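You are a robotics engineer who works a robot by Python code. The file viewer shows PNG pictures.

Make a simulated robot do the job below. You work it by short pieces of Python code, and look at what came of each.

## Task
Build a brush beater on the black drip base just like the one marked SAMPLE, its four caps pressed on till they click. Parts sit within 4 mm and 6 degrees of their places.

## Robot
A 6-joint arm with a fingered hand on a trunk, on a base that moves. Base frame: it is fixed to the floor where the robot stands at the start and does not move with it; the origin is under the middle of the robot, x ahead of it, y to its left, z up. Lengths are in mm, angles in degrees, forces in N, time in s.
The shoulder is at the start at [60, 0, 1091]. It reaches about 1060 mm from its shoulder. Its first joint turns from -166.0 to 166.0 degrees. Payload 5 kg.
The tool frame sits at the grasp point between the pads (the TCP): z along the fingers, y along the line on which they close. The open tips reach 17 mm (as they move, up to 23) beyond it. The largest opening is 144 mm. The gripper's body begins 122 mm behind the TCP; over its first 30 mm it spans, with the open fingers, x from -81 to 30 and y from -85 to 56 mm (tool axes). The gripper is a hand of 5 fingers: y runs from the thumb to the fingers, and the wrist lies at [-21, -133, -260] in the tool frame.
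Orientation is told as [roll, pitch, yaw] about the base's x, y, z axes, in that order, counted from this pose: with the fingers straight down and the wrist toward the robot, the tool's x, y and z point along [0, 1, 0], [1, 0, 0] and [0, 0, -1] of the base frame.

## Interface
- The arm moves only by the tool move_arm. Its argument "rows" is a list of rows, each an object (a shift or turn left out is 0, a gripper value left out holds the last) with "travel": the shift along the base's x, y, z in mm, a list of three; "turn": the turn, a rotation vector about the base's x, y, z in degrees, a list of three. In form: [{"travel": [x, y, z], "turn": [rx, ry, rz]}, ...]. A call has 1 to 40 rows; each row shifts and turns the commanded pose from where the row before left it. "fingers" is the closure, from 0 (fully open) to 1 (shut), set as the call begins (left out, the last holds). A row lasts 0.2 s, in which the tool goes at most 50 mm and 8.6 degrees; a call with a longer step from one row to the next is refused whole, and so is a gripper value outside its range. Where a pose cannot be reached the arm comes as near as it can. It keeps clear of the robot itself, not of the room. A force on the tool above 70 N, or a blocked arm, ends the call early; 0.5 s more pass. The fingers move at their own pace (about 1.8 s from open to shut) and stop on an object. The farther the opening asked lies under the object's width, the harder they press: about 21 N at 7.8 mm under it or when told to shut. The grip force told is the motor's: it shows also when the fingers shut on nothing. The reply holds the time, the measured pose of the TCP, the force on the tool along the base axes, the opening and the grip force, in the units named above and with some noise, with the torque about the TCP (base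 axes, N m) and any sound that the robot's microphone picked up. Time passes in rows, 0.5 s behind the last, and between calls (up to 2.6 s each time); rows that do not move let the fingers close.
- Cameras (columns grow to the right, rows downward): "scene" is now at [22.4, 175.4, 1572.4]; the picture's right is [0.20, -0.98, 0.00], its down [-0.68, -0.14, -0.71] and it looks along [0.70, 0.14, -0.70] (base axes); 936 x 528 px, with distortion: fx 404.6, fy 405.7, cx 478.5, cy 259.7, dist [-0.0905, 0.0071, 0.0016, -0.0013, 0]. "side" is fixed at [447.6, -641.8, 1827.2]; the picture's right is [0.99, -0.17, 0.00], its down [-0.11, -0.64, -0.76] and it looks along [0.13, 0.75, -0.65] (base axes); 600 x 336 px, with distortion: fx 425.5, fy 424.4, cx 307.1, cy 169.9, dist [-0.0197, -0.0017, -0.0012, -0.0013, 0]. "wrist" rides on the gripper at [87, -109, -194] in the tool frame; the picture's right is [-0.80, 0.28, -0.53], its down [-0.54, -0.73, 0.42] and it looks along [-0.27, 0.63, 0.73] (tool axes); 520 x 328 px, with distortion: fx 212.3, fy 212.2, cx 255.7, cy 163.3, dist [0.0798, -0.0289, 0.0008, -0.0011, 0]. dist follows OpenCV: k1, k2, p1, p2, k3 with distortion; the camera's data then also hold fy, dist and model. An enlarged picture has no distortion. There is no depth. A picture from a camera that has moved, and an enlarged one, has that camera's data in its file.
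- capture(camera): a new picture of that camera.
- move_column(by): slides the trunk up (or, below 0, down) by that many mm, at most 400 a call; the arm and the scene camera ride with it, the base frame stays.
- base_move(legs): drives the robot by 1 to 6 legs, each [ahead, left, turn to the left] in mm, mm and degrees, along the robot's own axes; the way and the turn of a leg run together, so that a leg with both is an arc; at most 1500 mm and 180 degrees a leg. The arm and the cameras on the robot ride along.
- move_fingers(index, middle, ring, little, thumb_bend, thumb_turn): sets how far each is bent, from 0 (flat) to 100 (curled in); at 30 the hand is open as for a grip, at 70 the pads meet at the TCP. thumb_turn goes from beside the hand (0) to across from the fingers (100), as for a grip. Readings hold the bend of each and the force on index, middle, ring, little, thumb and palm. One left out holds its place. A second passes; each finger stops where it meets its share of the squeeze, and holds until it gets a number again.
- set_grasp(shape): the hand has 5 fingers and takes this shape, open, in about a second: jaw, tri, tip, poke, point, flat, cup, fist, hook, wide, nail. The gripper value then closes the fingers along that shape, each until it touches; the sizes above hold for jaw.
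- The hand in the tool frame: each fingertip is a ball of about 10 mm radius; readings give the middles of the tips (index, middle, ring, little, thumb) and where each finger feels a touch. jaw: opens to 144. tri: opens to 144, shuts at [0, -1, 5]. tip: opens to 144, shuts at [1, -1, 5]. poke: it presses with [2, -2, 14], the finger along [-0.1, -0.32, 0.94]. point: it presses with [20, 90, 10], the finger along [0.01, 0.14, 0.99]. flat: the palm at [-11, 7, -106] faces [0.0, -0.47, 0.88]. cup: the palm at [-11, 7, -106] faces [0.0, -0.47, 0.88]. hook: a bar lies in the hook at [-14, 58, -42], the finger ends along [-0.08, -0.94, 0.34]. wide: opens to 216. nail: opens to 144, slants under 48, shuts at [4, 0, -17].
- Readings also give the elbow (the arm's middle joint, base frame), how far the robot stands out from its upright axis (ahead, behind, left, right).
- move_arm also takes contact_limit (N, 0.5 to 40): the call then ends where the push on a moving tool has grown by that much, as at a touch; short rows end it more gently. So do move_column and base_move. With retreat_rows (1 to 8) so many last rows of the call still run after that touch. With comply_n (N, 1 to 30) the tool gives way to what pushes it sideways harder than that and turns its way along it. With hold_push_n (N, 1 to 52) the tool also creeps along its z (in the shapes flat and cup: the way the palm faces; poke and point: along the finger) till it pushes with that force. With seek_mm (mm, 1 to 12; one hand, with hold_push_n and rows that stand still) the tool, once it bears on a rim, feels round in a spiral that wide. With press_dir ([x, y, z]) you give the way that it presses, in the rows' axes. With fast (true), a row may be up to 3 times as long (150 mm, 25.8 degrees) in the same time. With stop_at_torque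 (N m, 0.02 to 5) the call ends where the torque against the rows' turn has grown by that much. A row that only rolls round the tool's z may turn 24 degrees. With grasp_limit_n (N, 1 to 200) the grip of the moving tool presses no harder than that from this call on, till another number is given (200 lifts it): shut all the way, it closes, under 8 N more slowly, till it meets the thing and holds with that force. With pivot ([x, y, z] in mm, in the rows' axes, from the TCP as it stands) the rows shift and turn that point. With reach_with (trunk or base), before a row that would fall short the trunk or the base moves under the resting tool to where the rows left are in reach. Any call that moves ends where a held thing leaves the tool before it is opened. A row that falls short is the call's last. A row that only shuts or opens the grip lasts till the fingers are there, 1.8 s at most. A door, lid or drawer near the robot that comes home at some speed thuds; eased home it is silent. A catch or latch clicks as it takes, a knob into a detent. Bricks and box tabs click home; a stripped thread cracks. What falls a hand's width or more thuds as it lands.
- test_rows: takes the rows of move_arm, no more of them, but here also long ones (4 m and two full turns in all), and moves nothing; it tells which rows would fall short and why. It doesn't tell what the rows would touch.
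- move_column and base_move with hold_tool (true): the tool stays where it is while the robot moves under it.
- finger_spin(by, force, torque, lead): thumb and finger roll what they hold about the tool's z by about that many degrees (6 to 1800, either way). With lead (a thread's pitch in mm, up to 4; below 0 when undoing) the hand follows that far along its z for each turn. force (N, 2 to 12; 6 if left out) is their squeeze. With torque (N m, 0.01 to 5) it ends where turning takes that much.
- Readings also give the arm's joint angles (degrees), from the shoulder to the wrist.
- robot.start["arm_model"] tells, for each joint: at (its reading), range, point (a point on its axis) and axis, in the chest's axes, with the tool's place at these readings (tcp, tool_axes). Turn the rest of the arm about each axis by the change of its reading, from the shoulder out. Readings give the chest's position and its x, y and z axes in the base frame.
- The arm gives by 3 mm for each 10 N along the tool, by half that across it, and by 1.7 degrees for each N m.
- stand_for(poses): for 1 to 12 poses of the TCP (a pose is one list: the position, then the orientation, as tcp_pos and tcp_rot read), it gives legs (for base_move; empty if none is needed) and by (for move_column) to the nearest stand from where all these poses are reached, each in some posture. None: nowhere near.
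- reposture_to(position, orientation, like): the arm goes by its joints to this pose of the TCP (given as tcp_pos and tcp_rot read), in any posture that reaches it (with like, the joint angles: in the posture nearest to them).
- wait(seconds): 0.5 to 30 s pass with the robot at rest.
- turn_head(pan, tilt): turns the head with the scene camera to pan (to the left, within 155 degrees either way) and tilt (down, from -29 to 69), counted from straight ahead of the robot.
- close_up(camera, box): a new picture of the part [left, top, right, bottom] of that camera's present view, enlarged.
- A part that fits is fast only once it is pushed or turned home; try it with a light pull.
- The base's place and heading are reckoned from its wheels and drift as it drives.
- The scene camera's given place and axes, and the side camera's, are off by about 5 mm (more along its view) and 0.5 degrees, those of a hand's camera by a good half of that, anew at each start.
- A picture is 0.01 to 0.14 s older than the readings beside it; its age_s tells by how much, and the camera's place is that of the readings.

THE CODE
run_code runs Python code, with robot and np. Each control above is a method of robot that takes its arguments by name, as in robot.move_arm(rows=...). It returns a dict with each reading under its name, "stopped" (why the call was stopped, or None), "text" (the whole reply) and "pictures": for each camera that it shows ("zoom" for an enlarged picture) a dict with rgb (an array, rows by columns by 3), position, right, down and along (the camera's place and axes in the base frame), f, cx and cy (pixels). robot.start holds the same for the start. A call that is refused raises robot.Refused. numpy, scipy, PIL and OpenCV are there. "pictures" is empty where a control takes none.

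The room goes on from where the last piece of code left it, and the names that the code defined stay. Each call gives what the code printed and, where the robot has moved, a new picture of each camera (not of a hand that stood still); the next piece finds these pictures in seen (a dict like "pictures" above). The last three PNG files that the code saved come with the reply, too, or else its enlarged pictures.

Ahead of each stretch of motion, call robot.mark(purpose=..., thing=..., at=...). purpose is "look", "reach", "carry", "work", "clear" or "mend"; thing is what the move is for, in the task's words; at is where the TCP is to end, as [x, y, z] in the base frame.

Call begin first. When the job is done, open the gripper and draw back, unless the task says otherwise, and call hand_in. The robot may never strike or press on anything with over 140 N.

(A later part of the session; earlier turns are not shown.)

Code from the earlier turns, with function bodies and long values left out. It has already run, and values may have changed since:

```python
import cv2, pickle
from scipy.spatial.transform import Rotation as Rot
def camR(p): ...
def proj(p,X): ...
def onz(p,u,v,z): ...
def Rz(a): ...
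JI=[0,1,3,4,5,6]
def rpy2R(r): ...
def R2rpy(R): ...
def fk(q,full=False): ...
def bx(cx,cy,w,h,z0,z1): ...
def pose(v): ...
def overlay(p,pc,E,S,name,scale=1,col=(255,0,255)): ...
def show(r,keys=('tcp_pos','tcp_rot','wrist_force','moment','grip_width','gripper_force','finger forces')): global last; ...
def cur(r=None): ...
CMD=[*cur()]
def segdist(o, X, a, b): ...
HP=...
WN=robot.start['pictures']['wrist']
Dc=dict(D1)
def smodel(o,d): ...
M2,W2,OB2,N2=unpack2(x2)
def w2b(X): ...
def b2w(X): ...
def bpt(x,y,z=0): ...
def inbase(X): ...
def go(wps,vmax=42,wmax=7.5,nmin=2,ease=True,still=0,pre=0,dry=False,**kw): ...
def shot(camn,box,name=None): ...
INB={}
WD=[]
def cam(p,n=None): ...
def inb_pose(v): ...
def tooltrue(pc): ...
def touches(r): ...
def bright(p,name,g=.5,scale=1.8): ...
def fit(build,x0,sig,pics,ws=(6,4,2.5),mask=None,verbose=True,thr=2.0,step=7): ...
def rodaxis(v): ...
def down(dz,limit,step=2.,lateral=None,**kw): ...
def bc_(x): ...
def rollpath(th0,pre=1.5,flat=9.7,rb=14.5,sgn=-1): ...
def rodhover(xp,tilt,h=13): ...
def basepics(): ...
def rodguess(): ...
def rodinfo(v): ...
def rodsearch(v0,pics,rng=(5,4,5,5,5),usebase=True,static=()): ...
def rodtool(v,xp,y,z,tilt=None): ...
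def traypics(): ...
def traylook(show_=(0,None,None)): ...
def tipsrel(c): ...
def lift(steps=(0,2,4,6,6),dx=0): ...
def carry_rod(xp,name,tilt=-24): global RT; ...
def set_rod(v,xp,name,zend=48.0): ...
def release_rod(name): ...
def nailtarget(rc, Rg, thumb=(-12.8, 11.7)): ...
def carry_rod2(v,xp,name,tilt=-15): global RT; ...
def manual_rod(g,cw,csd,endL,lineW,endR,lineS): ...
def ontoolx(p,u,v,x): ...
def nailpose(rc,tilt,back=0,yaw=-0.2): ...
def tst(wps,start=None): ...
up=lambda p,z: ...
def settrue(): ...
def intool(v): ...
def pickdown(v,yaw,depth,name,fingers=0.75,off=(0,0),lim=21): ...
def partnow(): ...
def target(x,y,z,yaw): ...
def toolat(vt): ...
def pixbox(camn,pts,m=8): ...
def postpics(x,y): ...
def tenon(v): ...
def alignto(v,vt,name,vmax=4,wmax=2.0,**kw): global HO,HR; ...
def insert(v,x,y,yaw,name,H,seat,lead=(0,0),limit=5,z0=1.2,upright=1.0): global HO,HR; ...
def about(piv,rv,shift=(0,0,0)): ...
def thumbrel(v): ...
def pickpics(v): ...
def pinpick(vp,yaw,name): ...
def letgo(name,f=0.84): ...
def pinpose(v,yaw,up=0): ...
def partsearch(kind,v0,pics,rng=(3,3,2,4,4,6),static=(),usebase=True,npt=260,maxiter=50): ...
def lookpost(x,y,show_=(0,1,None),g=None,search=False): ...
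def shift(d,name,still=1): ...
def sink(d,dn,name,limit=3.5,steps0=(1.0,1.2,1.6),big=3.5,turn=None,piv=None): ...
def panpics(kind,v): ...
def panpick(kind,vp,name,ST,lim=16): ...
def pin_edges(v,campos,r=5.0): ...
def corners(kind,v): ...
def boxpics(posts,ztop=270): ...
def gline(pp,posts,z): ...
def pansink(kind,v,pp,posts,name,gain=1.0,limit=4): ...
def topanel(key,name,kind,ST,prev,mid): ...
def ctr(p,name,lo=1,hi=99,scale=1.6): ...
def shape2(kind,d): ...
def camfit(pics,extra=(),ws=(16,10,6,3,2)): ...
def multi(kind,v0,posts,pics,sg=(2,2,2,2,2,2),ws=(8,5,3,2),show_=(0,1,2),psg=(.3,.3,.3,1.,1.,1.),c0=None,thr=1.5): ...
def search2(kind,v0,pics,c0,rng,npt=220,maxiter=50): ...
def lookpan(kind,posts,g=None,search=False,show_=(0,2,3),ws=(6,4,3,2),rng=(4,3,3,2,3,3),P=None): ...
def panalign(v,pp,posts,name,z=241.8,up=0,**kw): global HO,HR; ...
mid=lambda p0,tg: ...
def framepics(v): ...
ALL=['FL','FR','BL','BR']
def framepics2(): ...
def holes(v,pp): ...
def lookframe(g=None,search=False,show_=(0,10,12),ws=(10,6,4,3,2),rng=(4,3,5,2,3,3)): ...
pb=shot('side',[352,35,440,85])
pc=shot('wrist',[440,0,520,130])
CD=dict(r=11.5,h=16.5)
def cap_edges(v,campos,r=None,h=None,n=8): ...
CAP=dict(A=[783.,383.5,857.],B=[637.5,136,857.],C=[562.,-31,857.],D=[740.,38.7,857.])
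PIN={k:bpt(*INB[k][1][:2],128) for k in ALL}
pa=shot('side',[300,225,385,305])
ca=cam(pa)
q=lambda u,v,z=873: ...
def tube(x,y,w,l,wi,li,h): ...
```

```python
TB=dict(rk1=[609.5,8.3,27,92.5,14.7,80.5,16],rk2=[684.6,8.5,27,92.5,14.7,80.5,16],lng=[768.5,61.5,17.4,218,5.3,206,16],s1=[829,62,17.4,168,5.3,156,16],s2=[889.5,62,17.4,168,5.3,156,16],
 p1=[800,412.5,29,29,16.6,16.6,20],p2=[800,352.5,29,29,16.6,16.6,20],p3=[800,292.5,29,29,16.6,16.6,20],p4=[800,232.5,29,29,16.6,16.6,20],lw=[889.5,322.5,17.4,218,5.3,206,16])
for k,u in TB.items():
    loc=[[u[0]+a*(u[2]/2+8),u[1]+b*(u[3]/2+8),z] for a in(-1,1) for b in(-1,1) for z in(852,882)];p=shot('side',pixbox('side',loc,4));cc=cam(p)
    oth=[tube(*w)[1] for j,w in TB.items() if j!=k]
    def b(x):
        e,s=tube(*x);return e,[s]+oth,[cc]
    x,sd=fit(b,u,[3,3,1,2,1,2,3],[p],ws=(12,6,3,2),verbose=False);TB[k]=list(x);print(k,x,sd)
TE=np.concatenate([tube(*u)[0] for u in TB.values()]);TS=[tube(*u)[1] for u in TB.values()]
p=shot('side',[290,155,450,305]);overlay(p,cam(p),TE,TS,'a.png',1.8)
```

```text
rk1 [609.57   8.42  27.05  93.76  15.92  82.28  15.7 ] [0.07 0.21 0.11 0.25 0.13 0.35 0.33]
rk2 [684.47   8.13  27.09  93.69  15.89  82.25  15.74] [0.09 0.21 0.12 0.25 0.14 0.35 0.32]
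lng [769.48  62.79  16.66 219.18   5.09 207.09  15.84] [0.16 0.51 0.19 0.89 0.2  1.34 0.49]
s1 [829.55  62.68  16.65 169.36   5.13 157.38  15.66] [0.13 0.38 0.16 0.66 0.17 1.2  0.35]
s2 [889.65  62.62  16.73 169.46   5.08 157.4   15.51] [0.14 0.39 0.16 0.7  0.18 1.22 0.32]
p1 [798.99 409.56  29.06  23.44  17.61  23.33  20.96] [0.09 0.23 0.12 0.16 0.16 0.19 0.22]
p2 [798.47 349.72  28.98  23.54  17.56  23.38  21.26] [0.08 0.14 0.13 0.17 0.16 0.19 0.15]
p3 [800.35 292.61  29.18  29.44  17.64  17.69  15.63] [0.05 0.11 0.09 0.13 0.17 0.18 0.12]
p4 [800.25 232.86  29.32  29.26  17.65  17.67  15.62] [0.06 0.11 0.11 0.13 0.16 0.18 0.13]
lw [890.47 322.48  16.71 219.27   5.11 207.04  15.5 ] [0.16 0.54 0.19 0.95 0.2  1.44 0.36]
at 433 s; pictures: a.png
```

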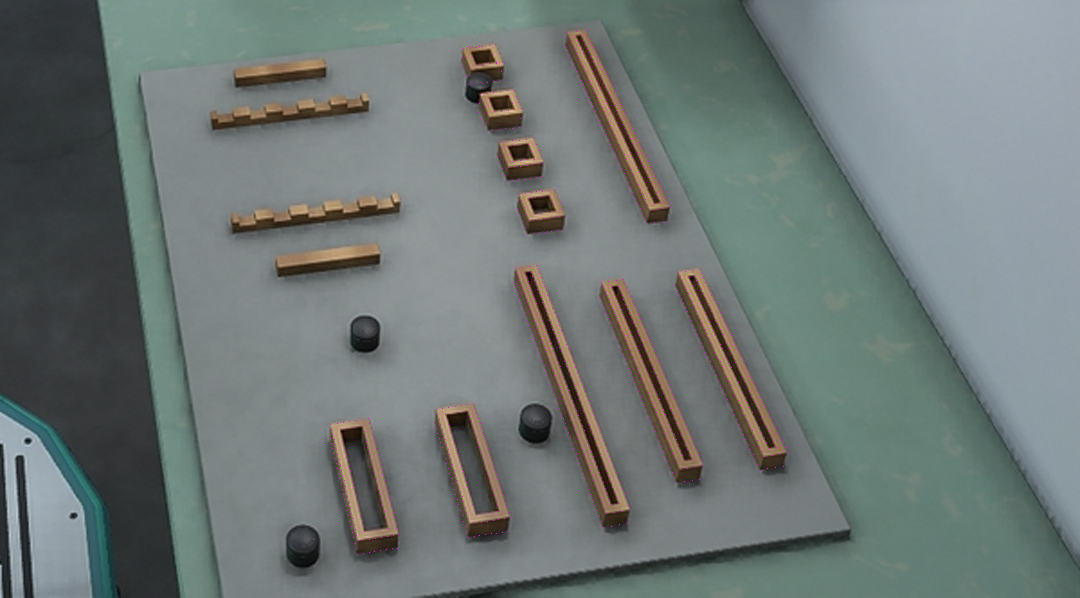

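```python
for k,y in(('p1',412.5),('p2',352.6)): TB[k]=[800.4,y,29.25,29.3,17.65,17.65,15.65]
TE=np.concatenate([tube(*u)[0] for u in TB.values()]);TS=[tube(*u)[1] for u in TB.values()]
INB['frame']=('frame',[-.1,-.4,128,0,0,-.1]);CAP['A']=[789.3,381.8,857.]
def cappose(c,yaw,h=13.6,pit=-2.0):
    R=Rz(yaw)@rpy2R([0,pit,0]);return w2b(np.array(c[:3],float)+[0,0,h])-R@np.array([1.0,-.8,4.5]),R
def tipmask(pc,X,U):
    rd=pc['rd'];t,R=cur(rd);tips=np.array(rd['fingertips']);o=np.array(pc['position'],float)
    if pc['cam']=='wrist':
        full=dict(WN);full.update({k:pc[k] for k in('position','right','down','along')})
        u=proj(full,X);m=np.array([cv2.pointPolygonTest(HP,(float(a),float(b)),False)>=0 for a,b in u],bool)
        t=o-camR(pc)@camR(pc['raw']).T@(np.array(pc['raw']['position'])-t);caps=[]
    else:
        t=b2w(t);q=np.array(rd['joint angles'])[JI];P=fk(q,True)[2]@np.array(rd['chest axes'])+rd['chest position'];m=np.zeros(len(X),bool)
    L=lambda v:R@np.array(v,float)+t
    if pc['cam']!='wrist':
        caps=[(P[1],P[2],85),(P[2],P[4],70),(P[4],L([-21,-75,-190]),65),(L([-21,-75,-190]),L([-20,20,-100]),62),(L([87,-109,-194]),L([-21,-100,-230]),35)]
        for x in(-16,-39,-58): caps+=[(L([x,15,-60]),L([x,55,-62]),19)]
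    d=tips[0]+[2,19,-17];caps+=[(L(tips[0]),L(d),11.8),(L(d),L([6,62,-55]),15),(L([6,62,-55]),L([9,25,-105]),17)]
    d=tips[4]+[0,-10,-26];caps+=[(L(tips[4]),L(d),12.2),(L(d),L([0,-58,-65]),17),(L([0,-58,-65]),L([0,-50,-150]),24)]
    for a,b,rad in caps: m|=segdist(o,X,a,b)<rad
    return m
def cappics(c,m=30):
    loc=[np.array(c[:3])+[a,b,z] for a in(-m,m) for b in(-m,m) for z in(-3,35)];P=[]
    for n in('wrist','side','scene'):
        b=pixbox(n,loc,8)
        if b[2]-b[0]>8 and b[3]-b[1]>8: P.append(shot(n,b))
    return P+[shot('wrist',[30,30,400,328])]
def traycap(c,show_=(0,1,3),sg=(1.5,1.5,.05,.05,.05),ws=(20,12,6,3,2),P=None):
    P=P or cappics(c);cs=sorted({p['cam'] for p in P});c=np.r_[c,0,0][:5]
    def b(x):
        cams=[cam(p,x[5+6*cs.index(p['cam']):][:6]) for p in P]
        return [np.concatenate([TE,cap_edges(np.r_[x[:5],0],k['position'])]) for k in cams],TS+[(np.array(x[:3]),np.eye(3),np.array([bx(0,0,15,15,0,16)],float))],cams
    csg=sum([([2]*3+[.2]*3) if k=='wrist' else (([.3]*3+[.03]*3) if k=='side' else ([1]*3+[.1]*3)) for k in cs],[])
    x,sd=fit(b,np.r_[c,np.zeros(6*len(cs))],np.r_[sg,csg],P,ws=ws,mask=tipmask,step=5,thr=1.5);E,S,cams=b(x)
    print('cap',x[:5],'sd',sd[:5],{k:x[5+6*i:][:6] for i,k in enumerate(cs)});WD.append((P[0],cams[0]))
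    for j,n in zip(show_,'abc'):
        if j is not None and j<len(P): overlay(P[j],cams[j],E[j],S,n+'.png',936/P[j]['rgb'].shape[1])
    t,R=tooltrue(WD[-1][1]);print('tool',t,b2w(CMD[0]),R2rpy(R),'cap in tool',(x[:3]-t)@R);return np.r_[x[:5],0]
settrue();r=letgo('yellow top frame',0.66);p0=CMD[0].copy()
tg,Rg=cappose(CAP['A'],0);hv=tg+[0,0,31];name='first cap'
robot.mark(purpose='reach',thing=name,at=hv.tolist())
r=go([(p0+[0,0,28],None),(p0+[35,-50,52],None),([700,530,1040],[0,-1,0]),(hv+[-10,22,36],Rg),(hv,Rg)],vmax=40,fingers=0.0)
r=show(robot.set_grasp(shape='tip'));print(r['fingertips'])
vc=traycap(CAP['A'])
```

```text
t 434.3 stop: None tcp_pos=[570.5, 728.3, 1006.2] tcp_rot=[0.3, 0.3, 1.4] wrist_force=[1.3, -0.5, 1.0] moment=[-0.01, 0.02, 0.0] grip_width=46.9 gripper_force=0.1 finger forces=[0.0, 0.1, 0.0, 0.0, 0.0, 0.0]
   >> ['mean force: [0.09, 0.11, -0.46]', "joints allow a turn about the tool's z of: [90.0, -150.0]"]
[11.9, 33.8, 5.9] [-1.2, -36.0, 3.8]
t 438.4 stop: None tcp_pos=[792.7, 378.1, 906.7] tcp_rot=[0.2, -1.9, 0.1] wrist_force=[0.6, -0.3, 0.1] moment=[0.01, -0.01, 0.0] grip_width=136.4 gripper_force=0.0 finger forces=[0.0, 0.1, 0.1, 0.0, 0.0, 0.1]
   >> ["joints allow a turn about the tool's z of: [0.0, 0.0]"]
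   cmd [795.03 380.34 906.22] [ 0. -2.  0.] err [-2.2  -2.28  0.56] [0.23 0.13 0.14] rows 15
t 439.3 stop: None tcp_pos=[792.5, 378.6, 907.0] tcp_rot=[0.2, -1.9, 0.1] wrist_force=[-0.4, 0.3, 1.1] moment=[0.0, -0.01, 0.0] grip_width=138.1 gripper_force=0.1 finger forces=[0.0, 0.1, 0.0, 0.0, 0.1, 0.1]
[[1.1, 81.8, 3.6], [-13.4, -4.2, -60.1], [-34.9, -10.1, -79.0], [-51.6, -12.1, -88.1], [0.5, -82.7, 2.9]]
n [271, 394, 552, 169] med [0.19, 0.21, 0.32, 0.28]
cap [789.17 382.28 856.99   0.     0.  ] sd [0.09 0.08 0.05 0.05 0.05] {'scene': array([-0.49,  0.43, -2.51, -0.07, -0.11,  0.03]), 'side': array([ 0.06,  0.02,  0.09, -0.01, -0.02,  0.03]), 'wrist': array([ 0.12,  0.5 , -1.71, -0.08, -0.16, -0.03])}
tool [788.27 380.23 906.15] [789.27 380.13 906.29] [ 0.02 -2.03  0.09] cap in tool [ 2.03 -0.84 49.16]
at 439 s; pictures: scene, wrist, side, a.png, b.png, c.png
```

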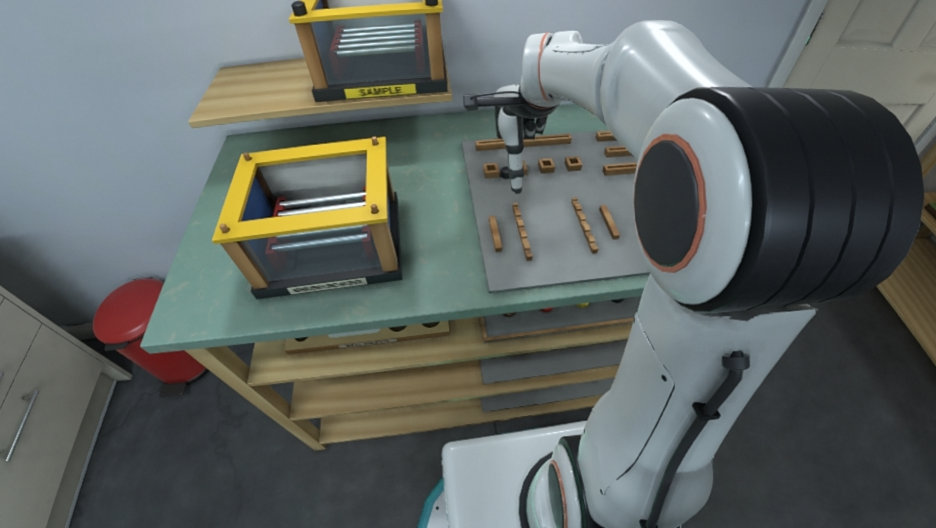

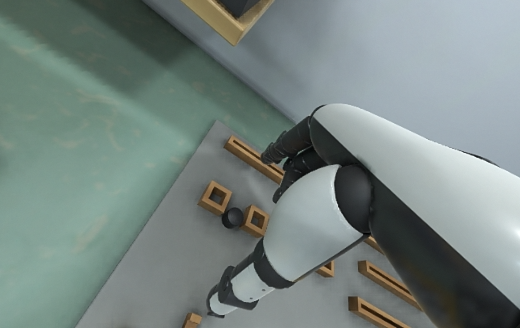

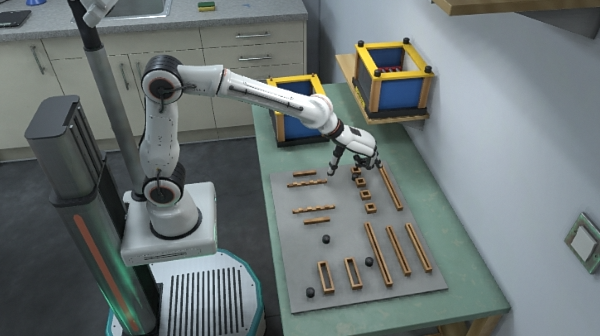

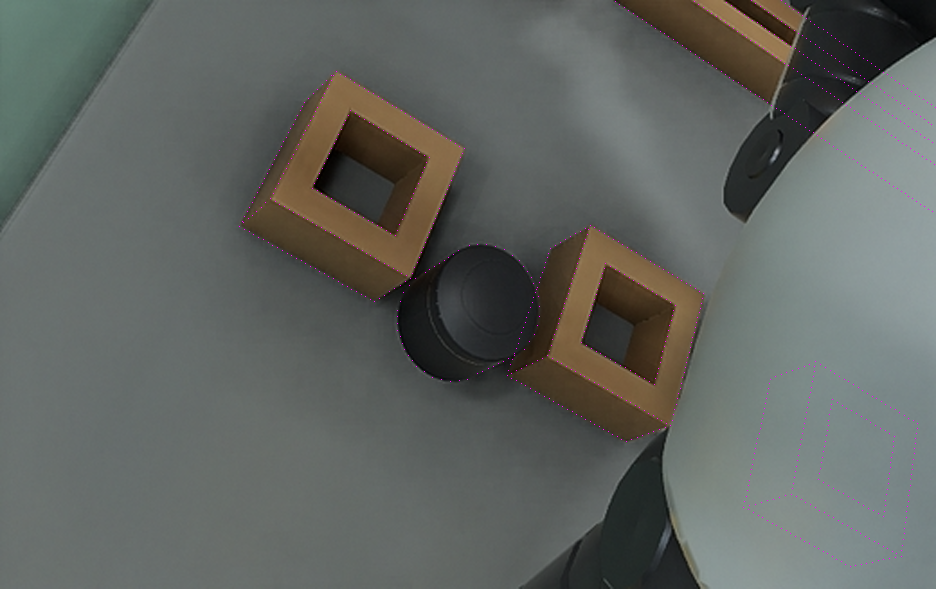

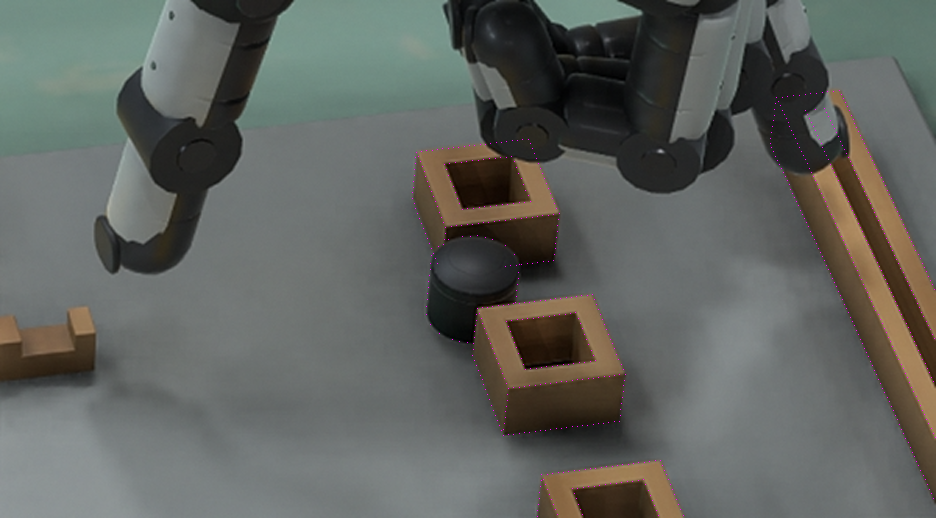

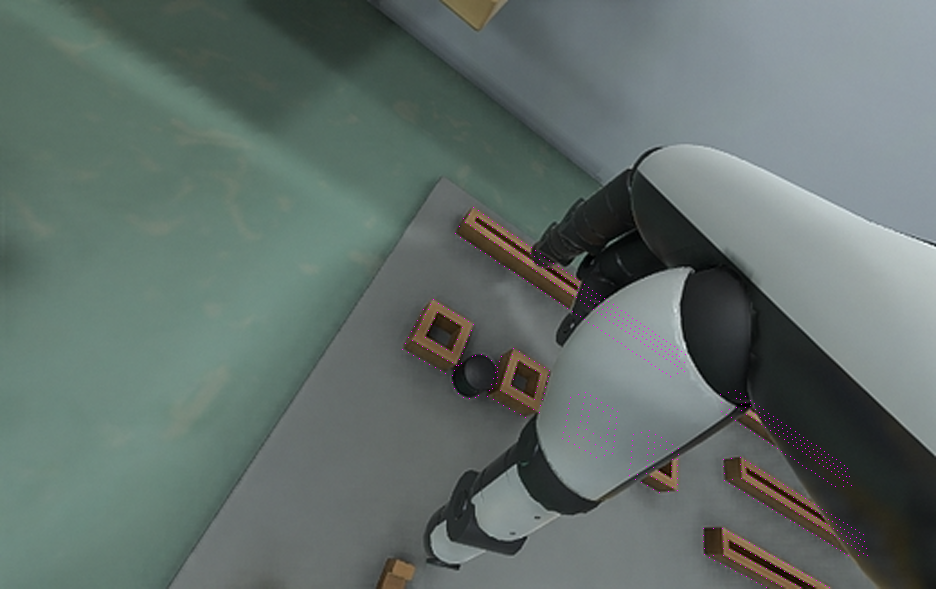

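```python
def cappose(c,yaw,h=13.4,pit=-2.0):
    R=Rz(yaw)@rpy2R([0,pit,0]);return w2b(np.array(c[:3],float)+[0,0,h])-R@np.array([1.2,-.8,4.5]),R
def capdown(vc,yaw,name,f=0.76,corr=(0,0,-1.0)):
    settrue();tg,Rg=cappose(vc,yaw);tg=tg+corr
    robot.mark(purpose='reach',thing=name,at=tg.tolist())
    r=go([(tg+[0,0,CMD[0][2]-tg[2]-12],Rg),(tg,Rg)],vmax=6,wmax=3,fingers=f,contact_limit=3.5);print(r['fingertips'][0],r['fingertips'][4]);return r
r=capdown(vc,0,name)
vc2=traycap(vc[:3],sg=(.3,.3,.05,.05,.05))
```

```text
t 441.9 stop: stopped in row 8: the force on the tool changed by as much as was asked; the commanded pose now lies on the row's line, as far along as the tool got tcp_pos=[795.7, 379.6, 876.1] tcp_rot=[0.2, -1.9, 0.2] wrist_force=[-1.1, -0.1, 0.4] moment=[0.03, 0.04, -0.01] grip_width=27.4 gripper_force=8.9 finger forces=[3.5, 0.0, 0.0, 0.0, 3.4, 0.0]
   >> ['touch: [[1.0, 8.7, 4.2], -, -, -, [1.3, -12.0, 2.0]]', "joints allow a turn about the tool's z of: [0.0, 0.0]", "stopped in row 8: the force on the tool changed by as much as was asked; the commanded pose now lies on the row's line, as far along as the tool got"]
   now [795.8  380.14 875.96] [ 0.19 -1.88  0.18]
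[1.9, 17.5, 4.1] [-0.2, -22.4, 3.6]
n [174, 275, 494, 122] med [0.14, 0.19, 0.33, 0.17]
cap [788.68 382.38 856.99   0.    -0.  ] sd [0.19 0.09 0.05 0.05 0.05] {'scene': array([-0.14,  0.1 , -1.91, -0.03, -0.07,  0.02]), 'side': array([ 0.05,  0.04,  0.02, -0.01, -0.01,  0.02]), 'wrist': array([-0.09, -0.64, -0.58, -0.08,  0.03, -0.1 ])}
tool [790.46 381.54 875.21] [790.71 380.6  875.87] [ 0.09 -1.83  0.05] cap in tool [ 0.81 -2.37 18.15]
at 442 s; pictures: scene, wrist, side, a.png, b.png, c.png
```

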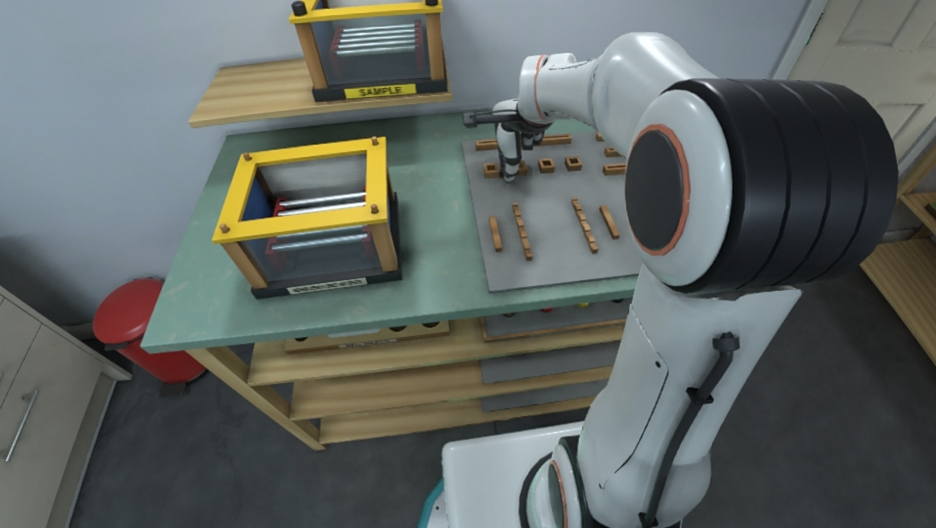

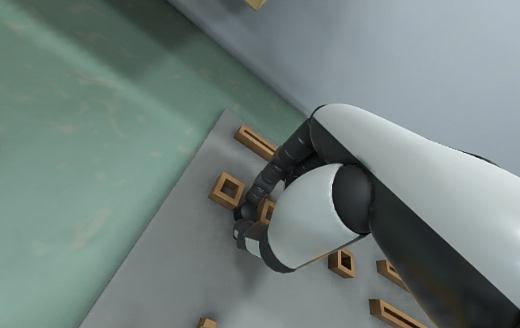

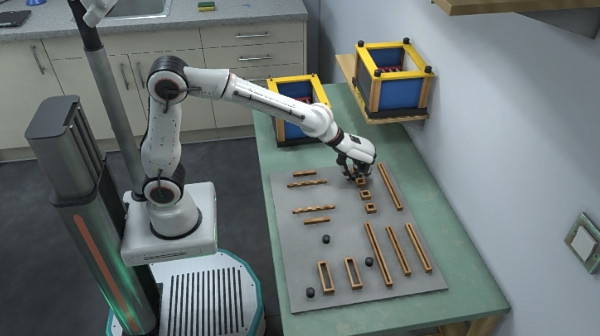

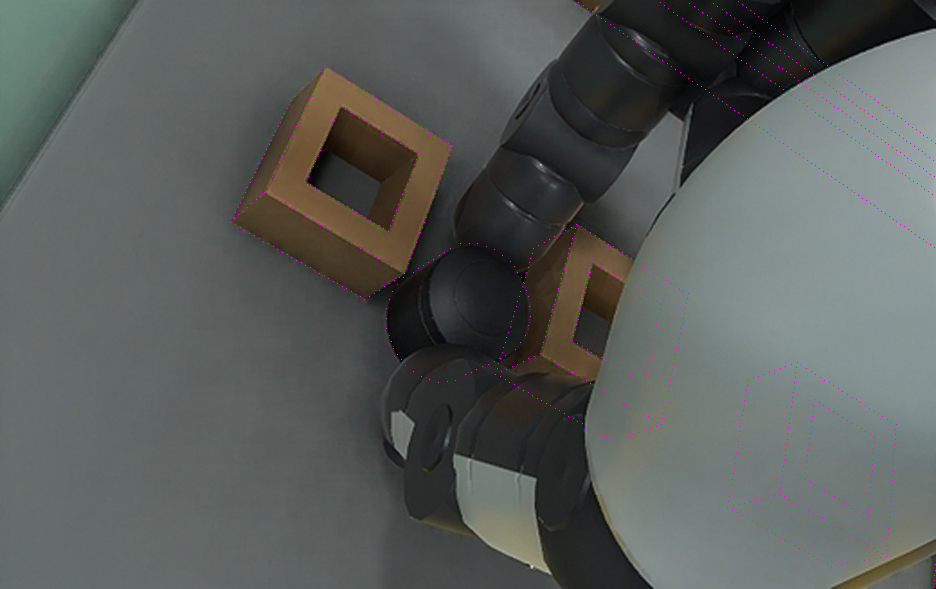

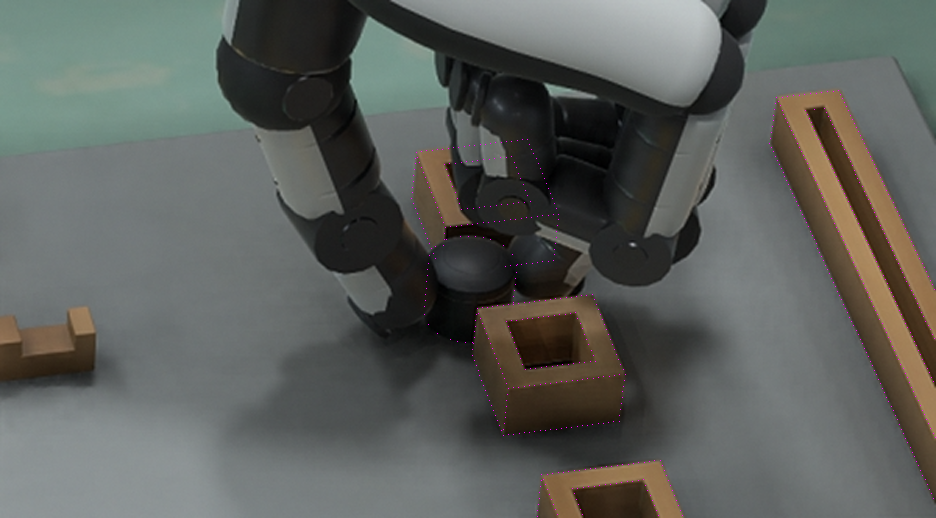

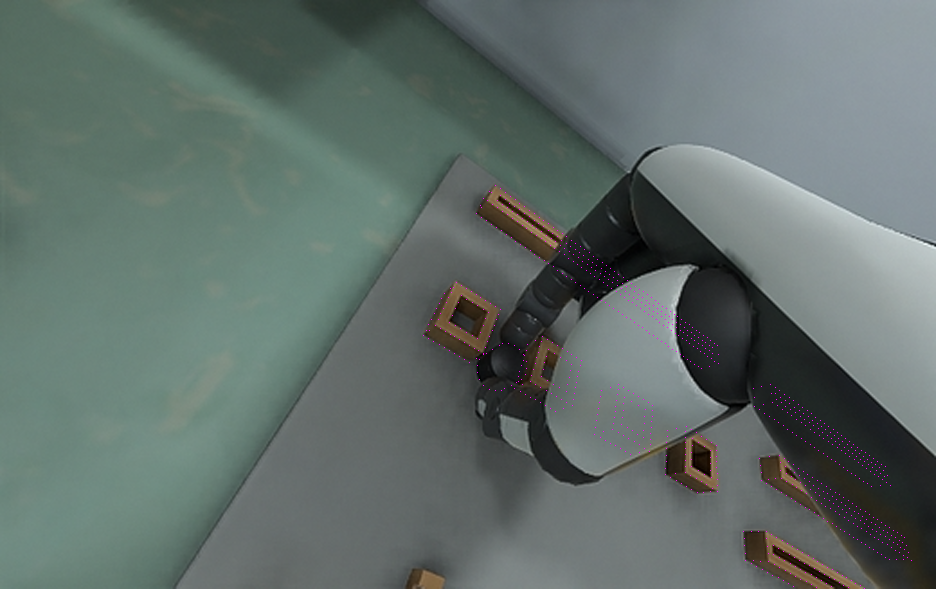

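```python
def heldcap(g,static,show_=(0,1,2),sg=(1,1,1.5,3,3),ws=(14,8,5,3,2),P=None):
    """cap in the hand; static='tray' or 'box'"""
    P=P or cappics(g[:3],m=26);cs=sorted({p['cam'] for p in P})
    if static=='tray': Es,Ss=TE,TS
    else:
        st={k:(u[0],inb_pose(u[1])) for k,u in INB.items()};st['base']=OB2['base'];Es,Ss=smodel(st,Dc)
    def b(x):
        cams=[cam(p,x[5+6*cs.index(p['cam']):][:6]) for p in P];t,R=pose(np.r_[x[:5],0])
        return [np.concatenate([Es,cap_edges(np.r_[x[:5],0],k['position'])]) for k in cams],Ss+[(t,R,np.array([bx(0,0,15,15,0,16)],float))],cams
    csg=sum([([2]*3+[.2]*3) if k=='wrist' else (([.3]*3+[.03]*3) if k=='side' else ([1]*3+[.1]*3)) for k in cs],[])
    x,sd=fit(b,np.r_[g[:5],np.zeros(6*len(cs))],np.r_[sg,csg],P,ws=ws,mask=tipmask,step=5,thr=1.5);E,S,cams=b(x)
    print('cap',x[:5],'sd',sd[:5],{k:x[5+6*i:][:6] for i,k in enumerate(cs)});WD.append((P[0],cams[0]))
    for j,n in zip(show_,'abc'):
        if j is not None and j<len(P): overlay(P[j],cams[j],E[j],S,n+'.png',936/P[j]['rgb'].shape[1])
    v=np.r_[x[:5],0];o,Ro=intool(v);print('in tool',o,'axis',np.degrees(Ro[:2,2]));return v
HO,HR=intool(vc2);settrue()
robot.mark(purpose='reach',thing=name,at=CMD[0].tolist())
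r=show(robot.move_arm(rows=[dict(travel=[0,0,0])],fingers=1,grasp_limit_n=10));print(r['fingertips'][0],r['fingertips'][4])
robot.mark(purpose='carry',thing=name,at=(CMD[0]+[0,0,28]).tolist())
r=lift((2,4,6,8,8))
vh=heldcap(partnow(),'tray')
```

```text
t 443.6 stop: None tcp_pos=[795.4, 379.1, 876.6] tcp_rot=[0.2, -1.9, 0.1] wrist_force=[0.3, 0.5, 0.7] moment=[0.04, -0.03, -0.01] grip_width=14.9 gripper_force=10.0 finger forces=[10.6, 0.0, 0.0, 0.0, 11.0, 0.0]
   >> ['mean force: [-0.34, 0.17, 1.04]', 'touch: [[2.1, 9.8, 5.7], -, -, -, [1.3, -11.9, 4.8]]', "joints allow a turn about the tool's z of: [0.0, 0.0]"]
[0.8, 17.0, 6.2] [0.3, -19.9, 4.0]
t 445.1 stop: None tcp_pos=[796.4, 380.0, 903.7] tcp_rot=[0.2, -1.9, 0.1] wrist_force=[-0.1, 0.7, -0.1] moment=[0.0, -0.02, 0.03] grip_width=15.5 gripper_force=10.3 finger forces=[10.3, 0.1, 0.0, 0.0, 10.4, 0.0]
   >> ['touch: [[2.5, 9.5, 6.3], -, -, -, [1.3, -11.7, 4.3]]', "joints allow a turn about the tool's z of: [0.0, 0.0]"]
[[2.6, 16.7, 5.8], [-12.2, -2.5, -83.9], [-36.1, -6.1, -93.4], [-53.6, -7.5, -100.1], [0.3, -19.9, 4.0]]
n [171, 268, 893, 124] med [0.18, 0.2, 0.4, 0.14]
cap [788.81 383.11 884.85   0.55   1.  ] sd [0.29 0.13 0.15 0.84 1.82] {'scene': array([-0.2 ,  0.54, -3.22, -0.09, -0.13,  0.04]), 'side': array([-0.02, -0.03,  0.06, -0.01, -0.01,  0.02]), 'wrist': array([-0.37,  0.2 , -0.67, -0.14,  0.02, -0.04])}
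in tool [ 2.16 -2.07 18.78] axis [-0.53  2.92]
at 445 s; pictures: scene, wrist, side, a.png, b.png, c.png
```

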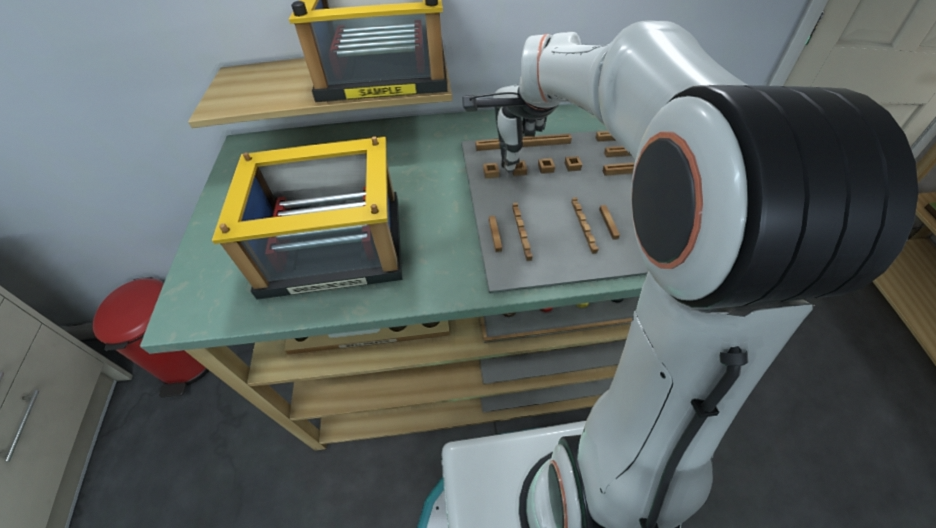

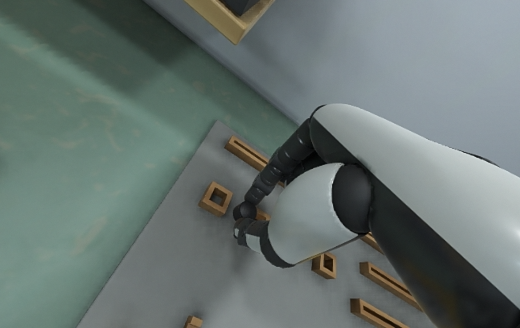

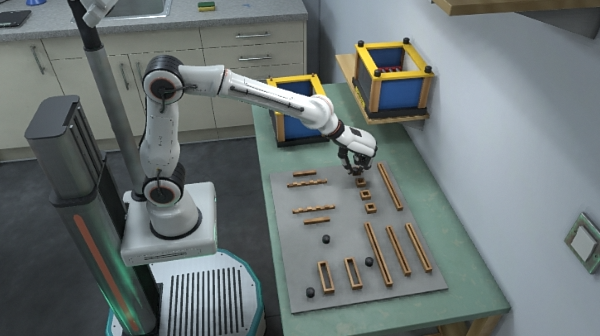

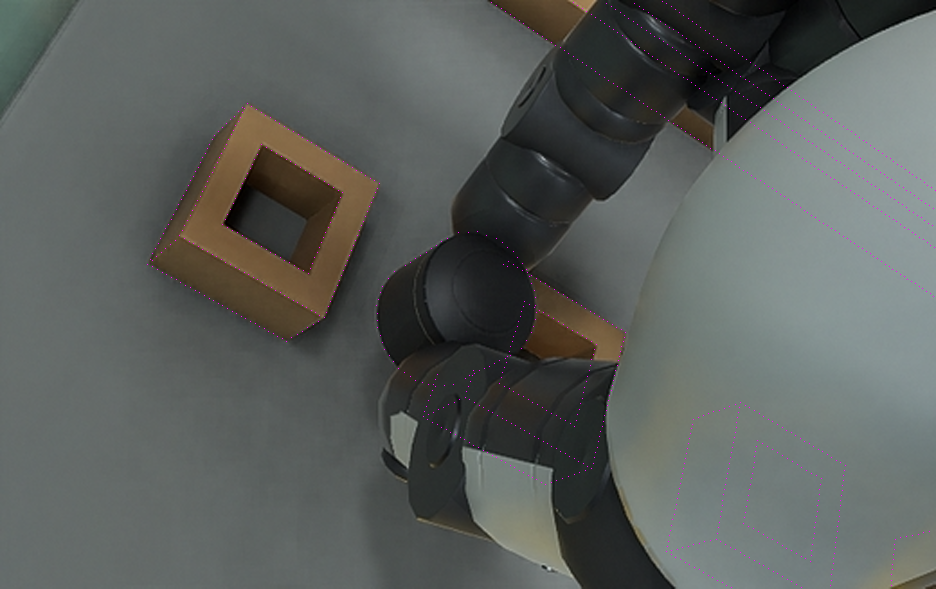

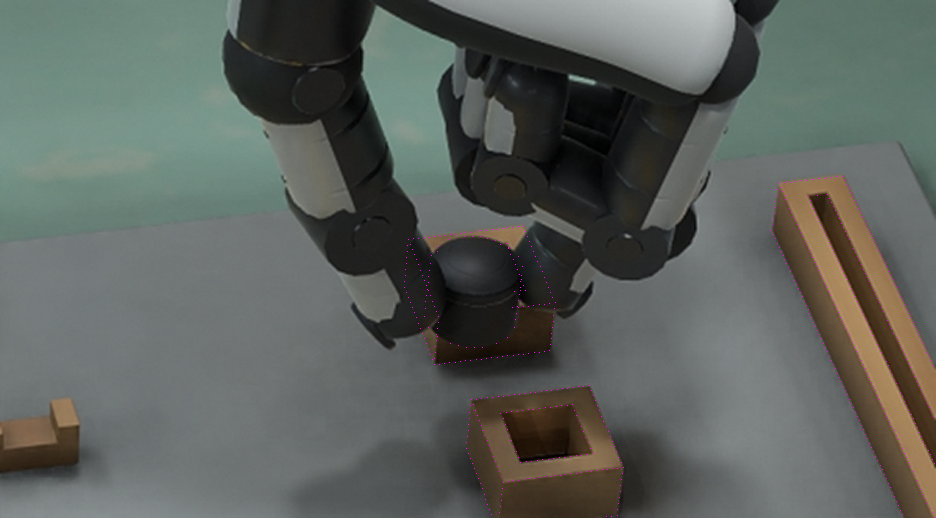

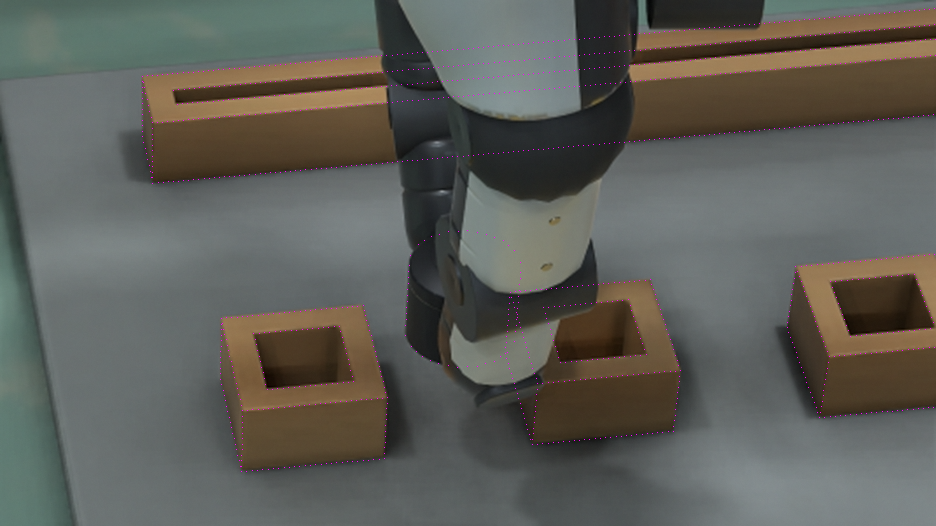

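```python
PXY=dict(FL=(-83.15,107.87),FR=(-83.5,-108.3),BL=(82.65,108.05),BR=(82.6,-108.15))
for k in ALL: INB[k][1][0],INB[k][1][1]=PXY[k]
def captarget(k,z,yaw=0):
    """tool pose (base frame) that puts the held cap upright over pin k with its bottom at height z over the drip base"""
    a=HR[:,2];R0=rpy2R([0,0,yaw]);w=R0@a;rv=np.cross(w,[0,0,1.]);R=Rot.from_rotvec(rv/np.linalg.norm(rv)*np.arcsin(np.linalg.norm(rv))).as_matrix()@R0
    return w2b(bpt(*PXY[k],z))-R@HO,R
def capnow():
    t,R=CMD;a=R@HR[:,2];return np.r_[b2w(t+R@HO),np.degrees(-a[1]),np.degrees(a[0]),0]
def hold(v,k=.6):
    global HO,HR
    u=v.copy();u[3:5]*=k;HO,HR=intool(u);settrue()
hold(vh);k='BR';tg,Rg=captarget(k,146);print(tg,R2rpy(Rg));p0=CMD[0].copy()
robot.mark(purpose='carry',thing=name,at=tg.tolist())
r=go([(p0+[-22,12,50],None),([742,480,1035],Rg),(tg+[0,-35,22],Rg),(tg+[0,-3,8],Rg),(tg,Rg)],vmax=36,still=1);print(r['fingertips'][0],r['fingertips'][4])
vh=heldcap(capnow(),'box',sg=(2,2,2,3,3));print('rel to pin',inbase(vh[:3])-np.r_[PXY[k],140.1])
```

```text
[ 741.7   623.94 1040.12] [-0.31 -2.52  0.01]
t 448.5 stop: None tcp_pos=[740.5, 623.6, 1040.2] tcp_rot=[-0.2, -2.6, 0.4] wrist_force=[0.0, 0.4, 0.0] moment=[-0.01, -0.02, -0.01] grip_width=15.9 gripper_force=9.8 finger forces=[10.0, 0.0, 0.0, 0.0, 10.0, 0.1]
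   >> ['touch: [[2.0, 9.8, 6.0], -, -, -, [1.6, -9.8, 4.9]]', "joints allow a turn about the tool's z of: [90.0, -130.0]"]
   cmd [ 741.7   623.94 1040.12] [-0.31 -2.52  0.01] err [-0.71 -0.45 -0.01] [ 0.08 -0.    0.38] rows 13
[1.4, 16.9, 6.3] [2.2, -19.7, 3.9]
n [261, 389, 277, 502] med [0.16, 0.34, 0.15, 0.34]
cap [ 735.73  627.31 1022.08    0.79   -0.44] sd [0.35 0.14 0.16 1.23 2.02] {'scene': array([ 2.19, -0.05,  0.11, -0.03,  0.11,  0.06]), 'side': array([-0.06,  0.16,  0.11, -0.01, -0.01,  0.01]), 'wrist': array([-0.04, -0.73,  0.16, -0.14, -0.09,  0.09])}
in tool [ 3.08 -1.85 18.31] axis [-1.18  2.08]
rel to pin [0.35 0.83 6.81]
at 449 s; pictures: scene, wrist, side, a.png, b.png, c.png
```

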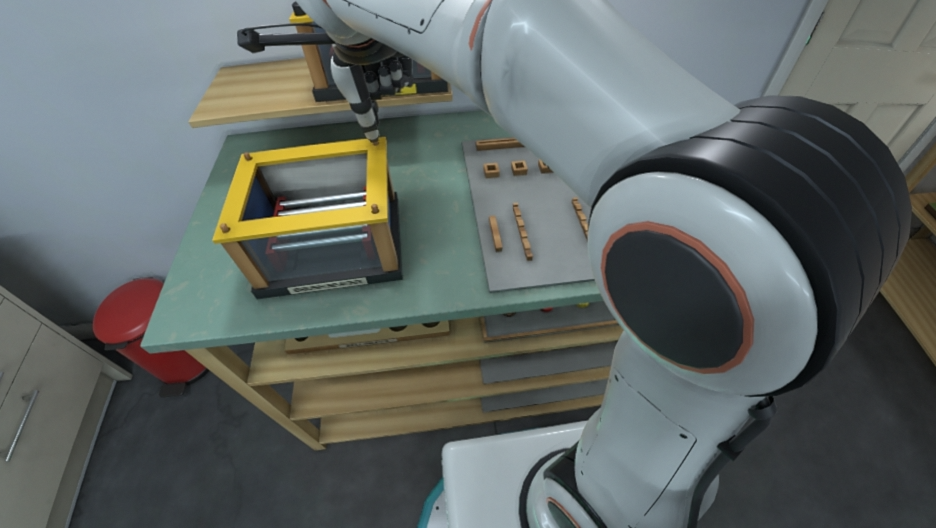

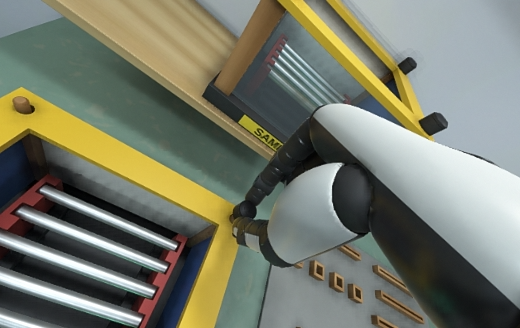

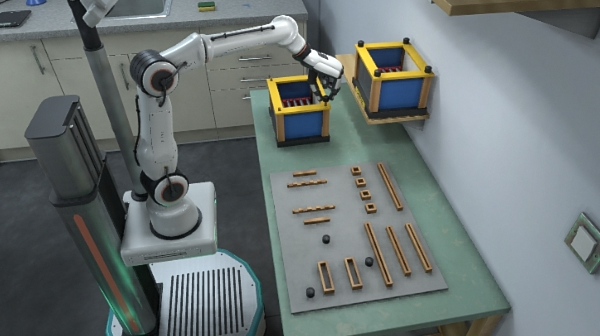

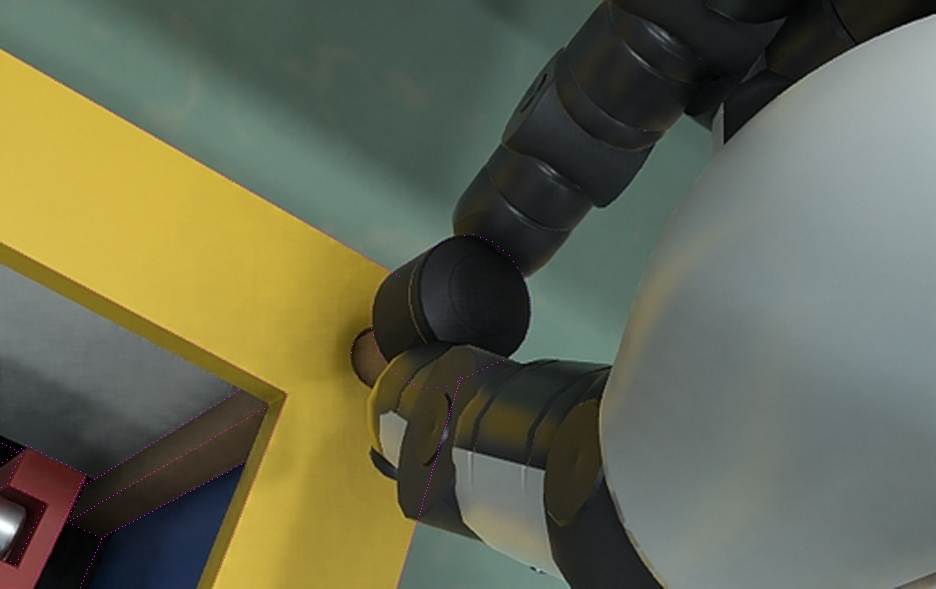

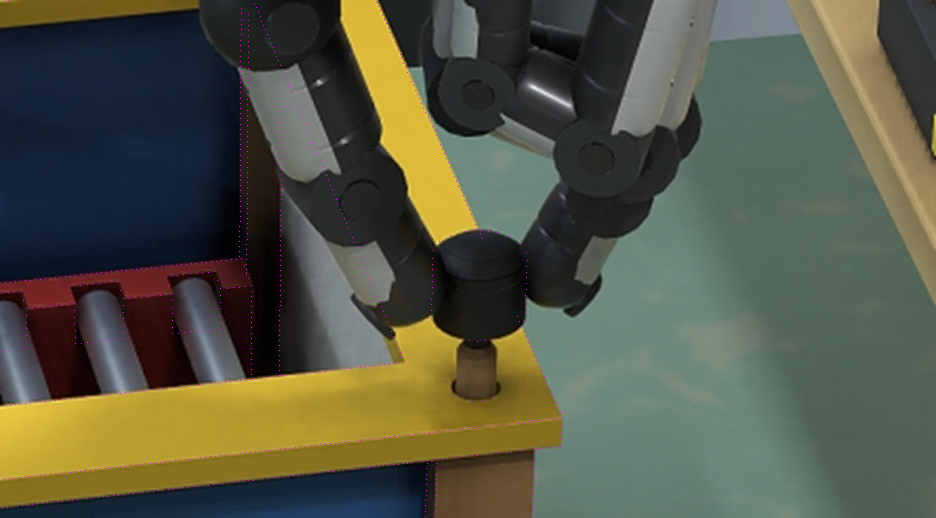

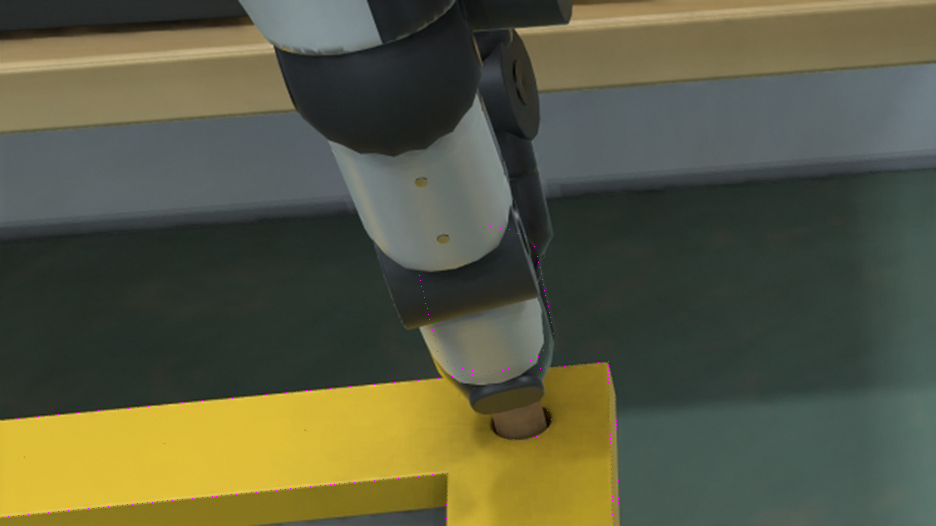

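```python
hold(vh);e=inbase(vh[:3])-np.r_[PXY[k],128]
r=sink([-e[0],-e[1],0],e[2]+1.0,name,limit=4,steps0=(2.5,2.5,1.5,1.5),big=2)
vh=heldcap(capnow(),'box',sg=(1.5,1.5,3,3,3));print('rel to seat',inbase(vh[:3])-np.r_[PXY[k],128])
```

```text
t 451.4 stop: None tcp_pos=[741.0, 622.8, 1022.3] tcp_rot=[-0.2, -2.5, 0.4] wrist_force=[0.2, 0.1, 3.2] moment=[0.03, 0.1, -0.01] grip_width=16.0 gripper_force=9.9 finger forces=[10.1, 0.0, 0.0, 0.0, 15.0, 0.0]
   >> ['touch: [[2.2, 11.0, 5.8], -, -, -, [1.6, -14.3, 6.7]]', "joints allow a turn about the tool's z of: [90.0, -130.0]", 'heard: snap']
sank 18.367119993388314 of 19.908408692750868 [1.1, 17.8, 5.7] [1.3, -18.6, 4.2]
n [282, 363, 305, 520] med [0.21, 0.36, 0.2, 0.38]
cap [ 735.64  626.19 1003.61    0.45    0.31] sd [0.32 0.21 0.16 1.44 1.98] {'scene': array([ 2.17, -0.05,  0.21, -0.01,  0.12,  0.04]), 'side': array([-0.09,  0.1 ,  0.05, -0.  ,  0.02,  0.  ]), 'wrist': array([ 1.99, -0.99, -0.29, -0.03, -0.12,  0.13])}
in tool [ 2.63 -1.89 18.31] axis [-0.69  2.79]
rel to seat [ 0.24 -0.28  0.44]
at 451 s; pictures: scene, wrist, side, a.png, b.png, c.png
```

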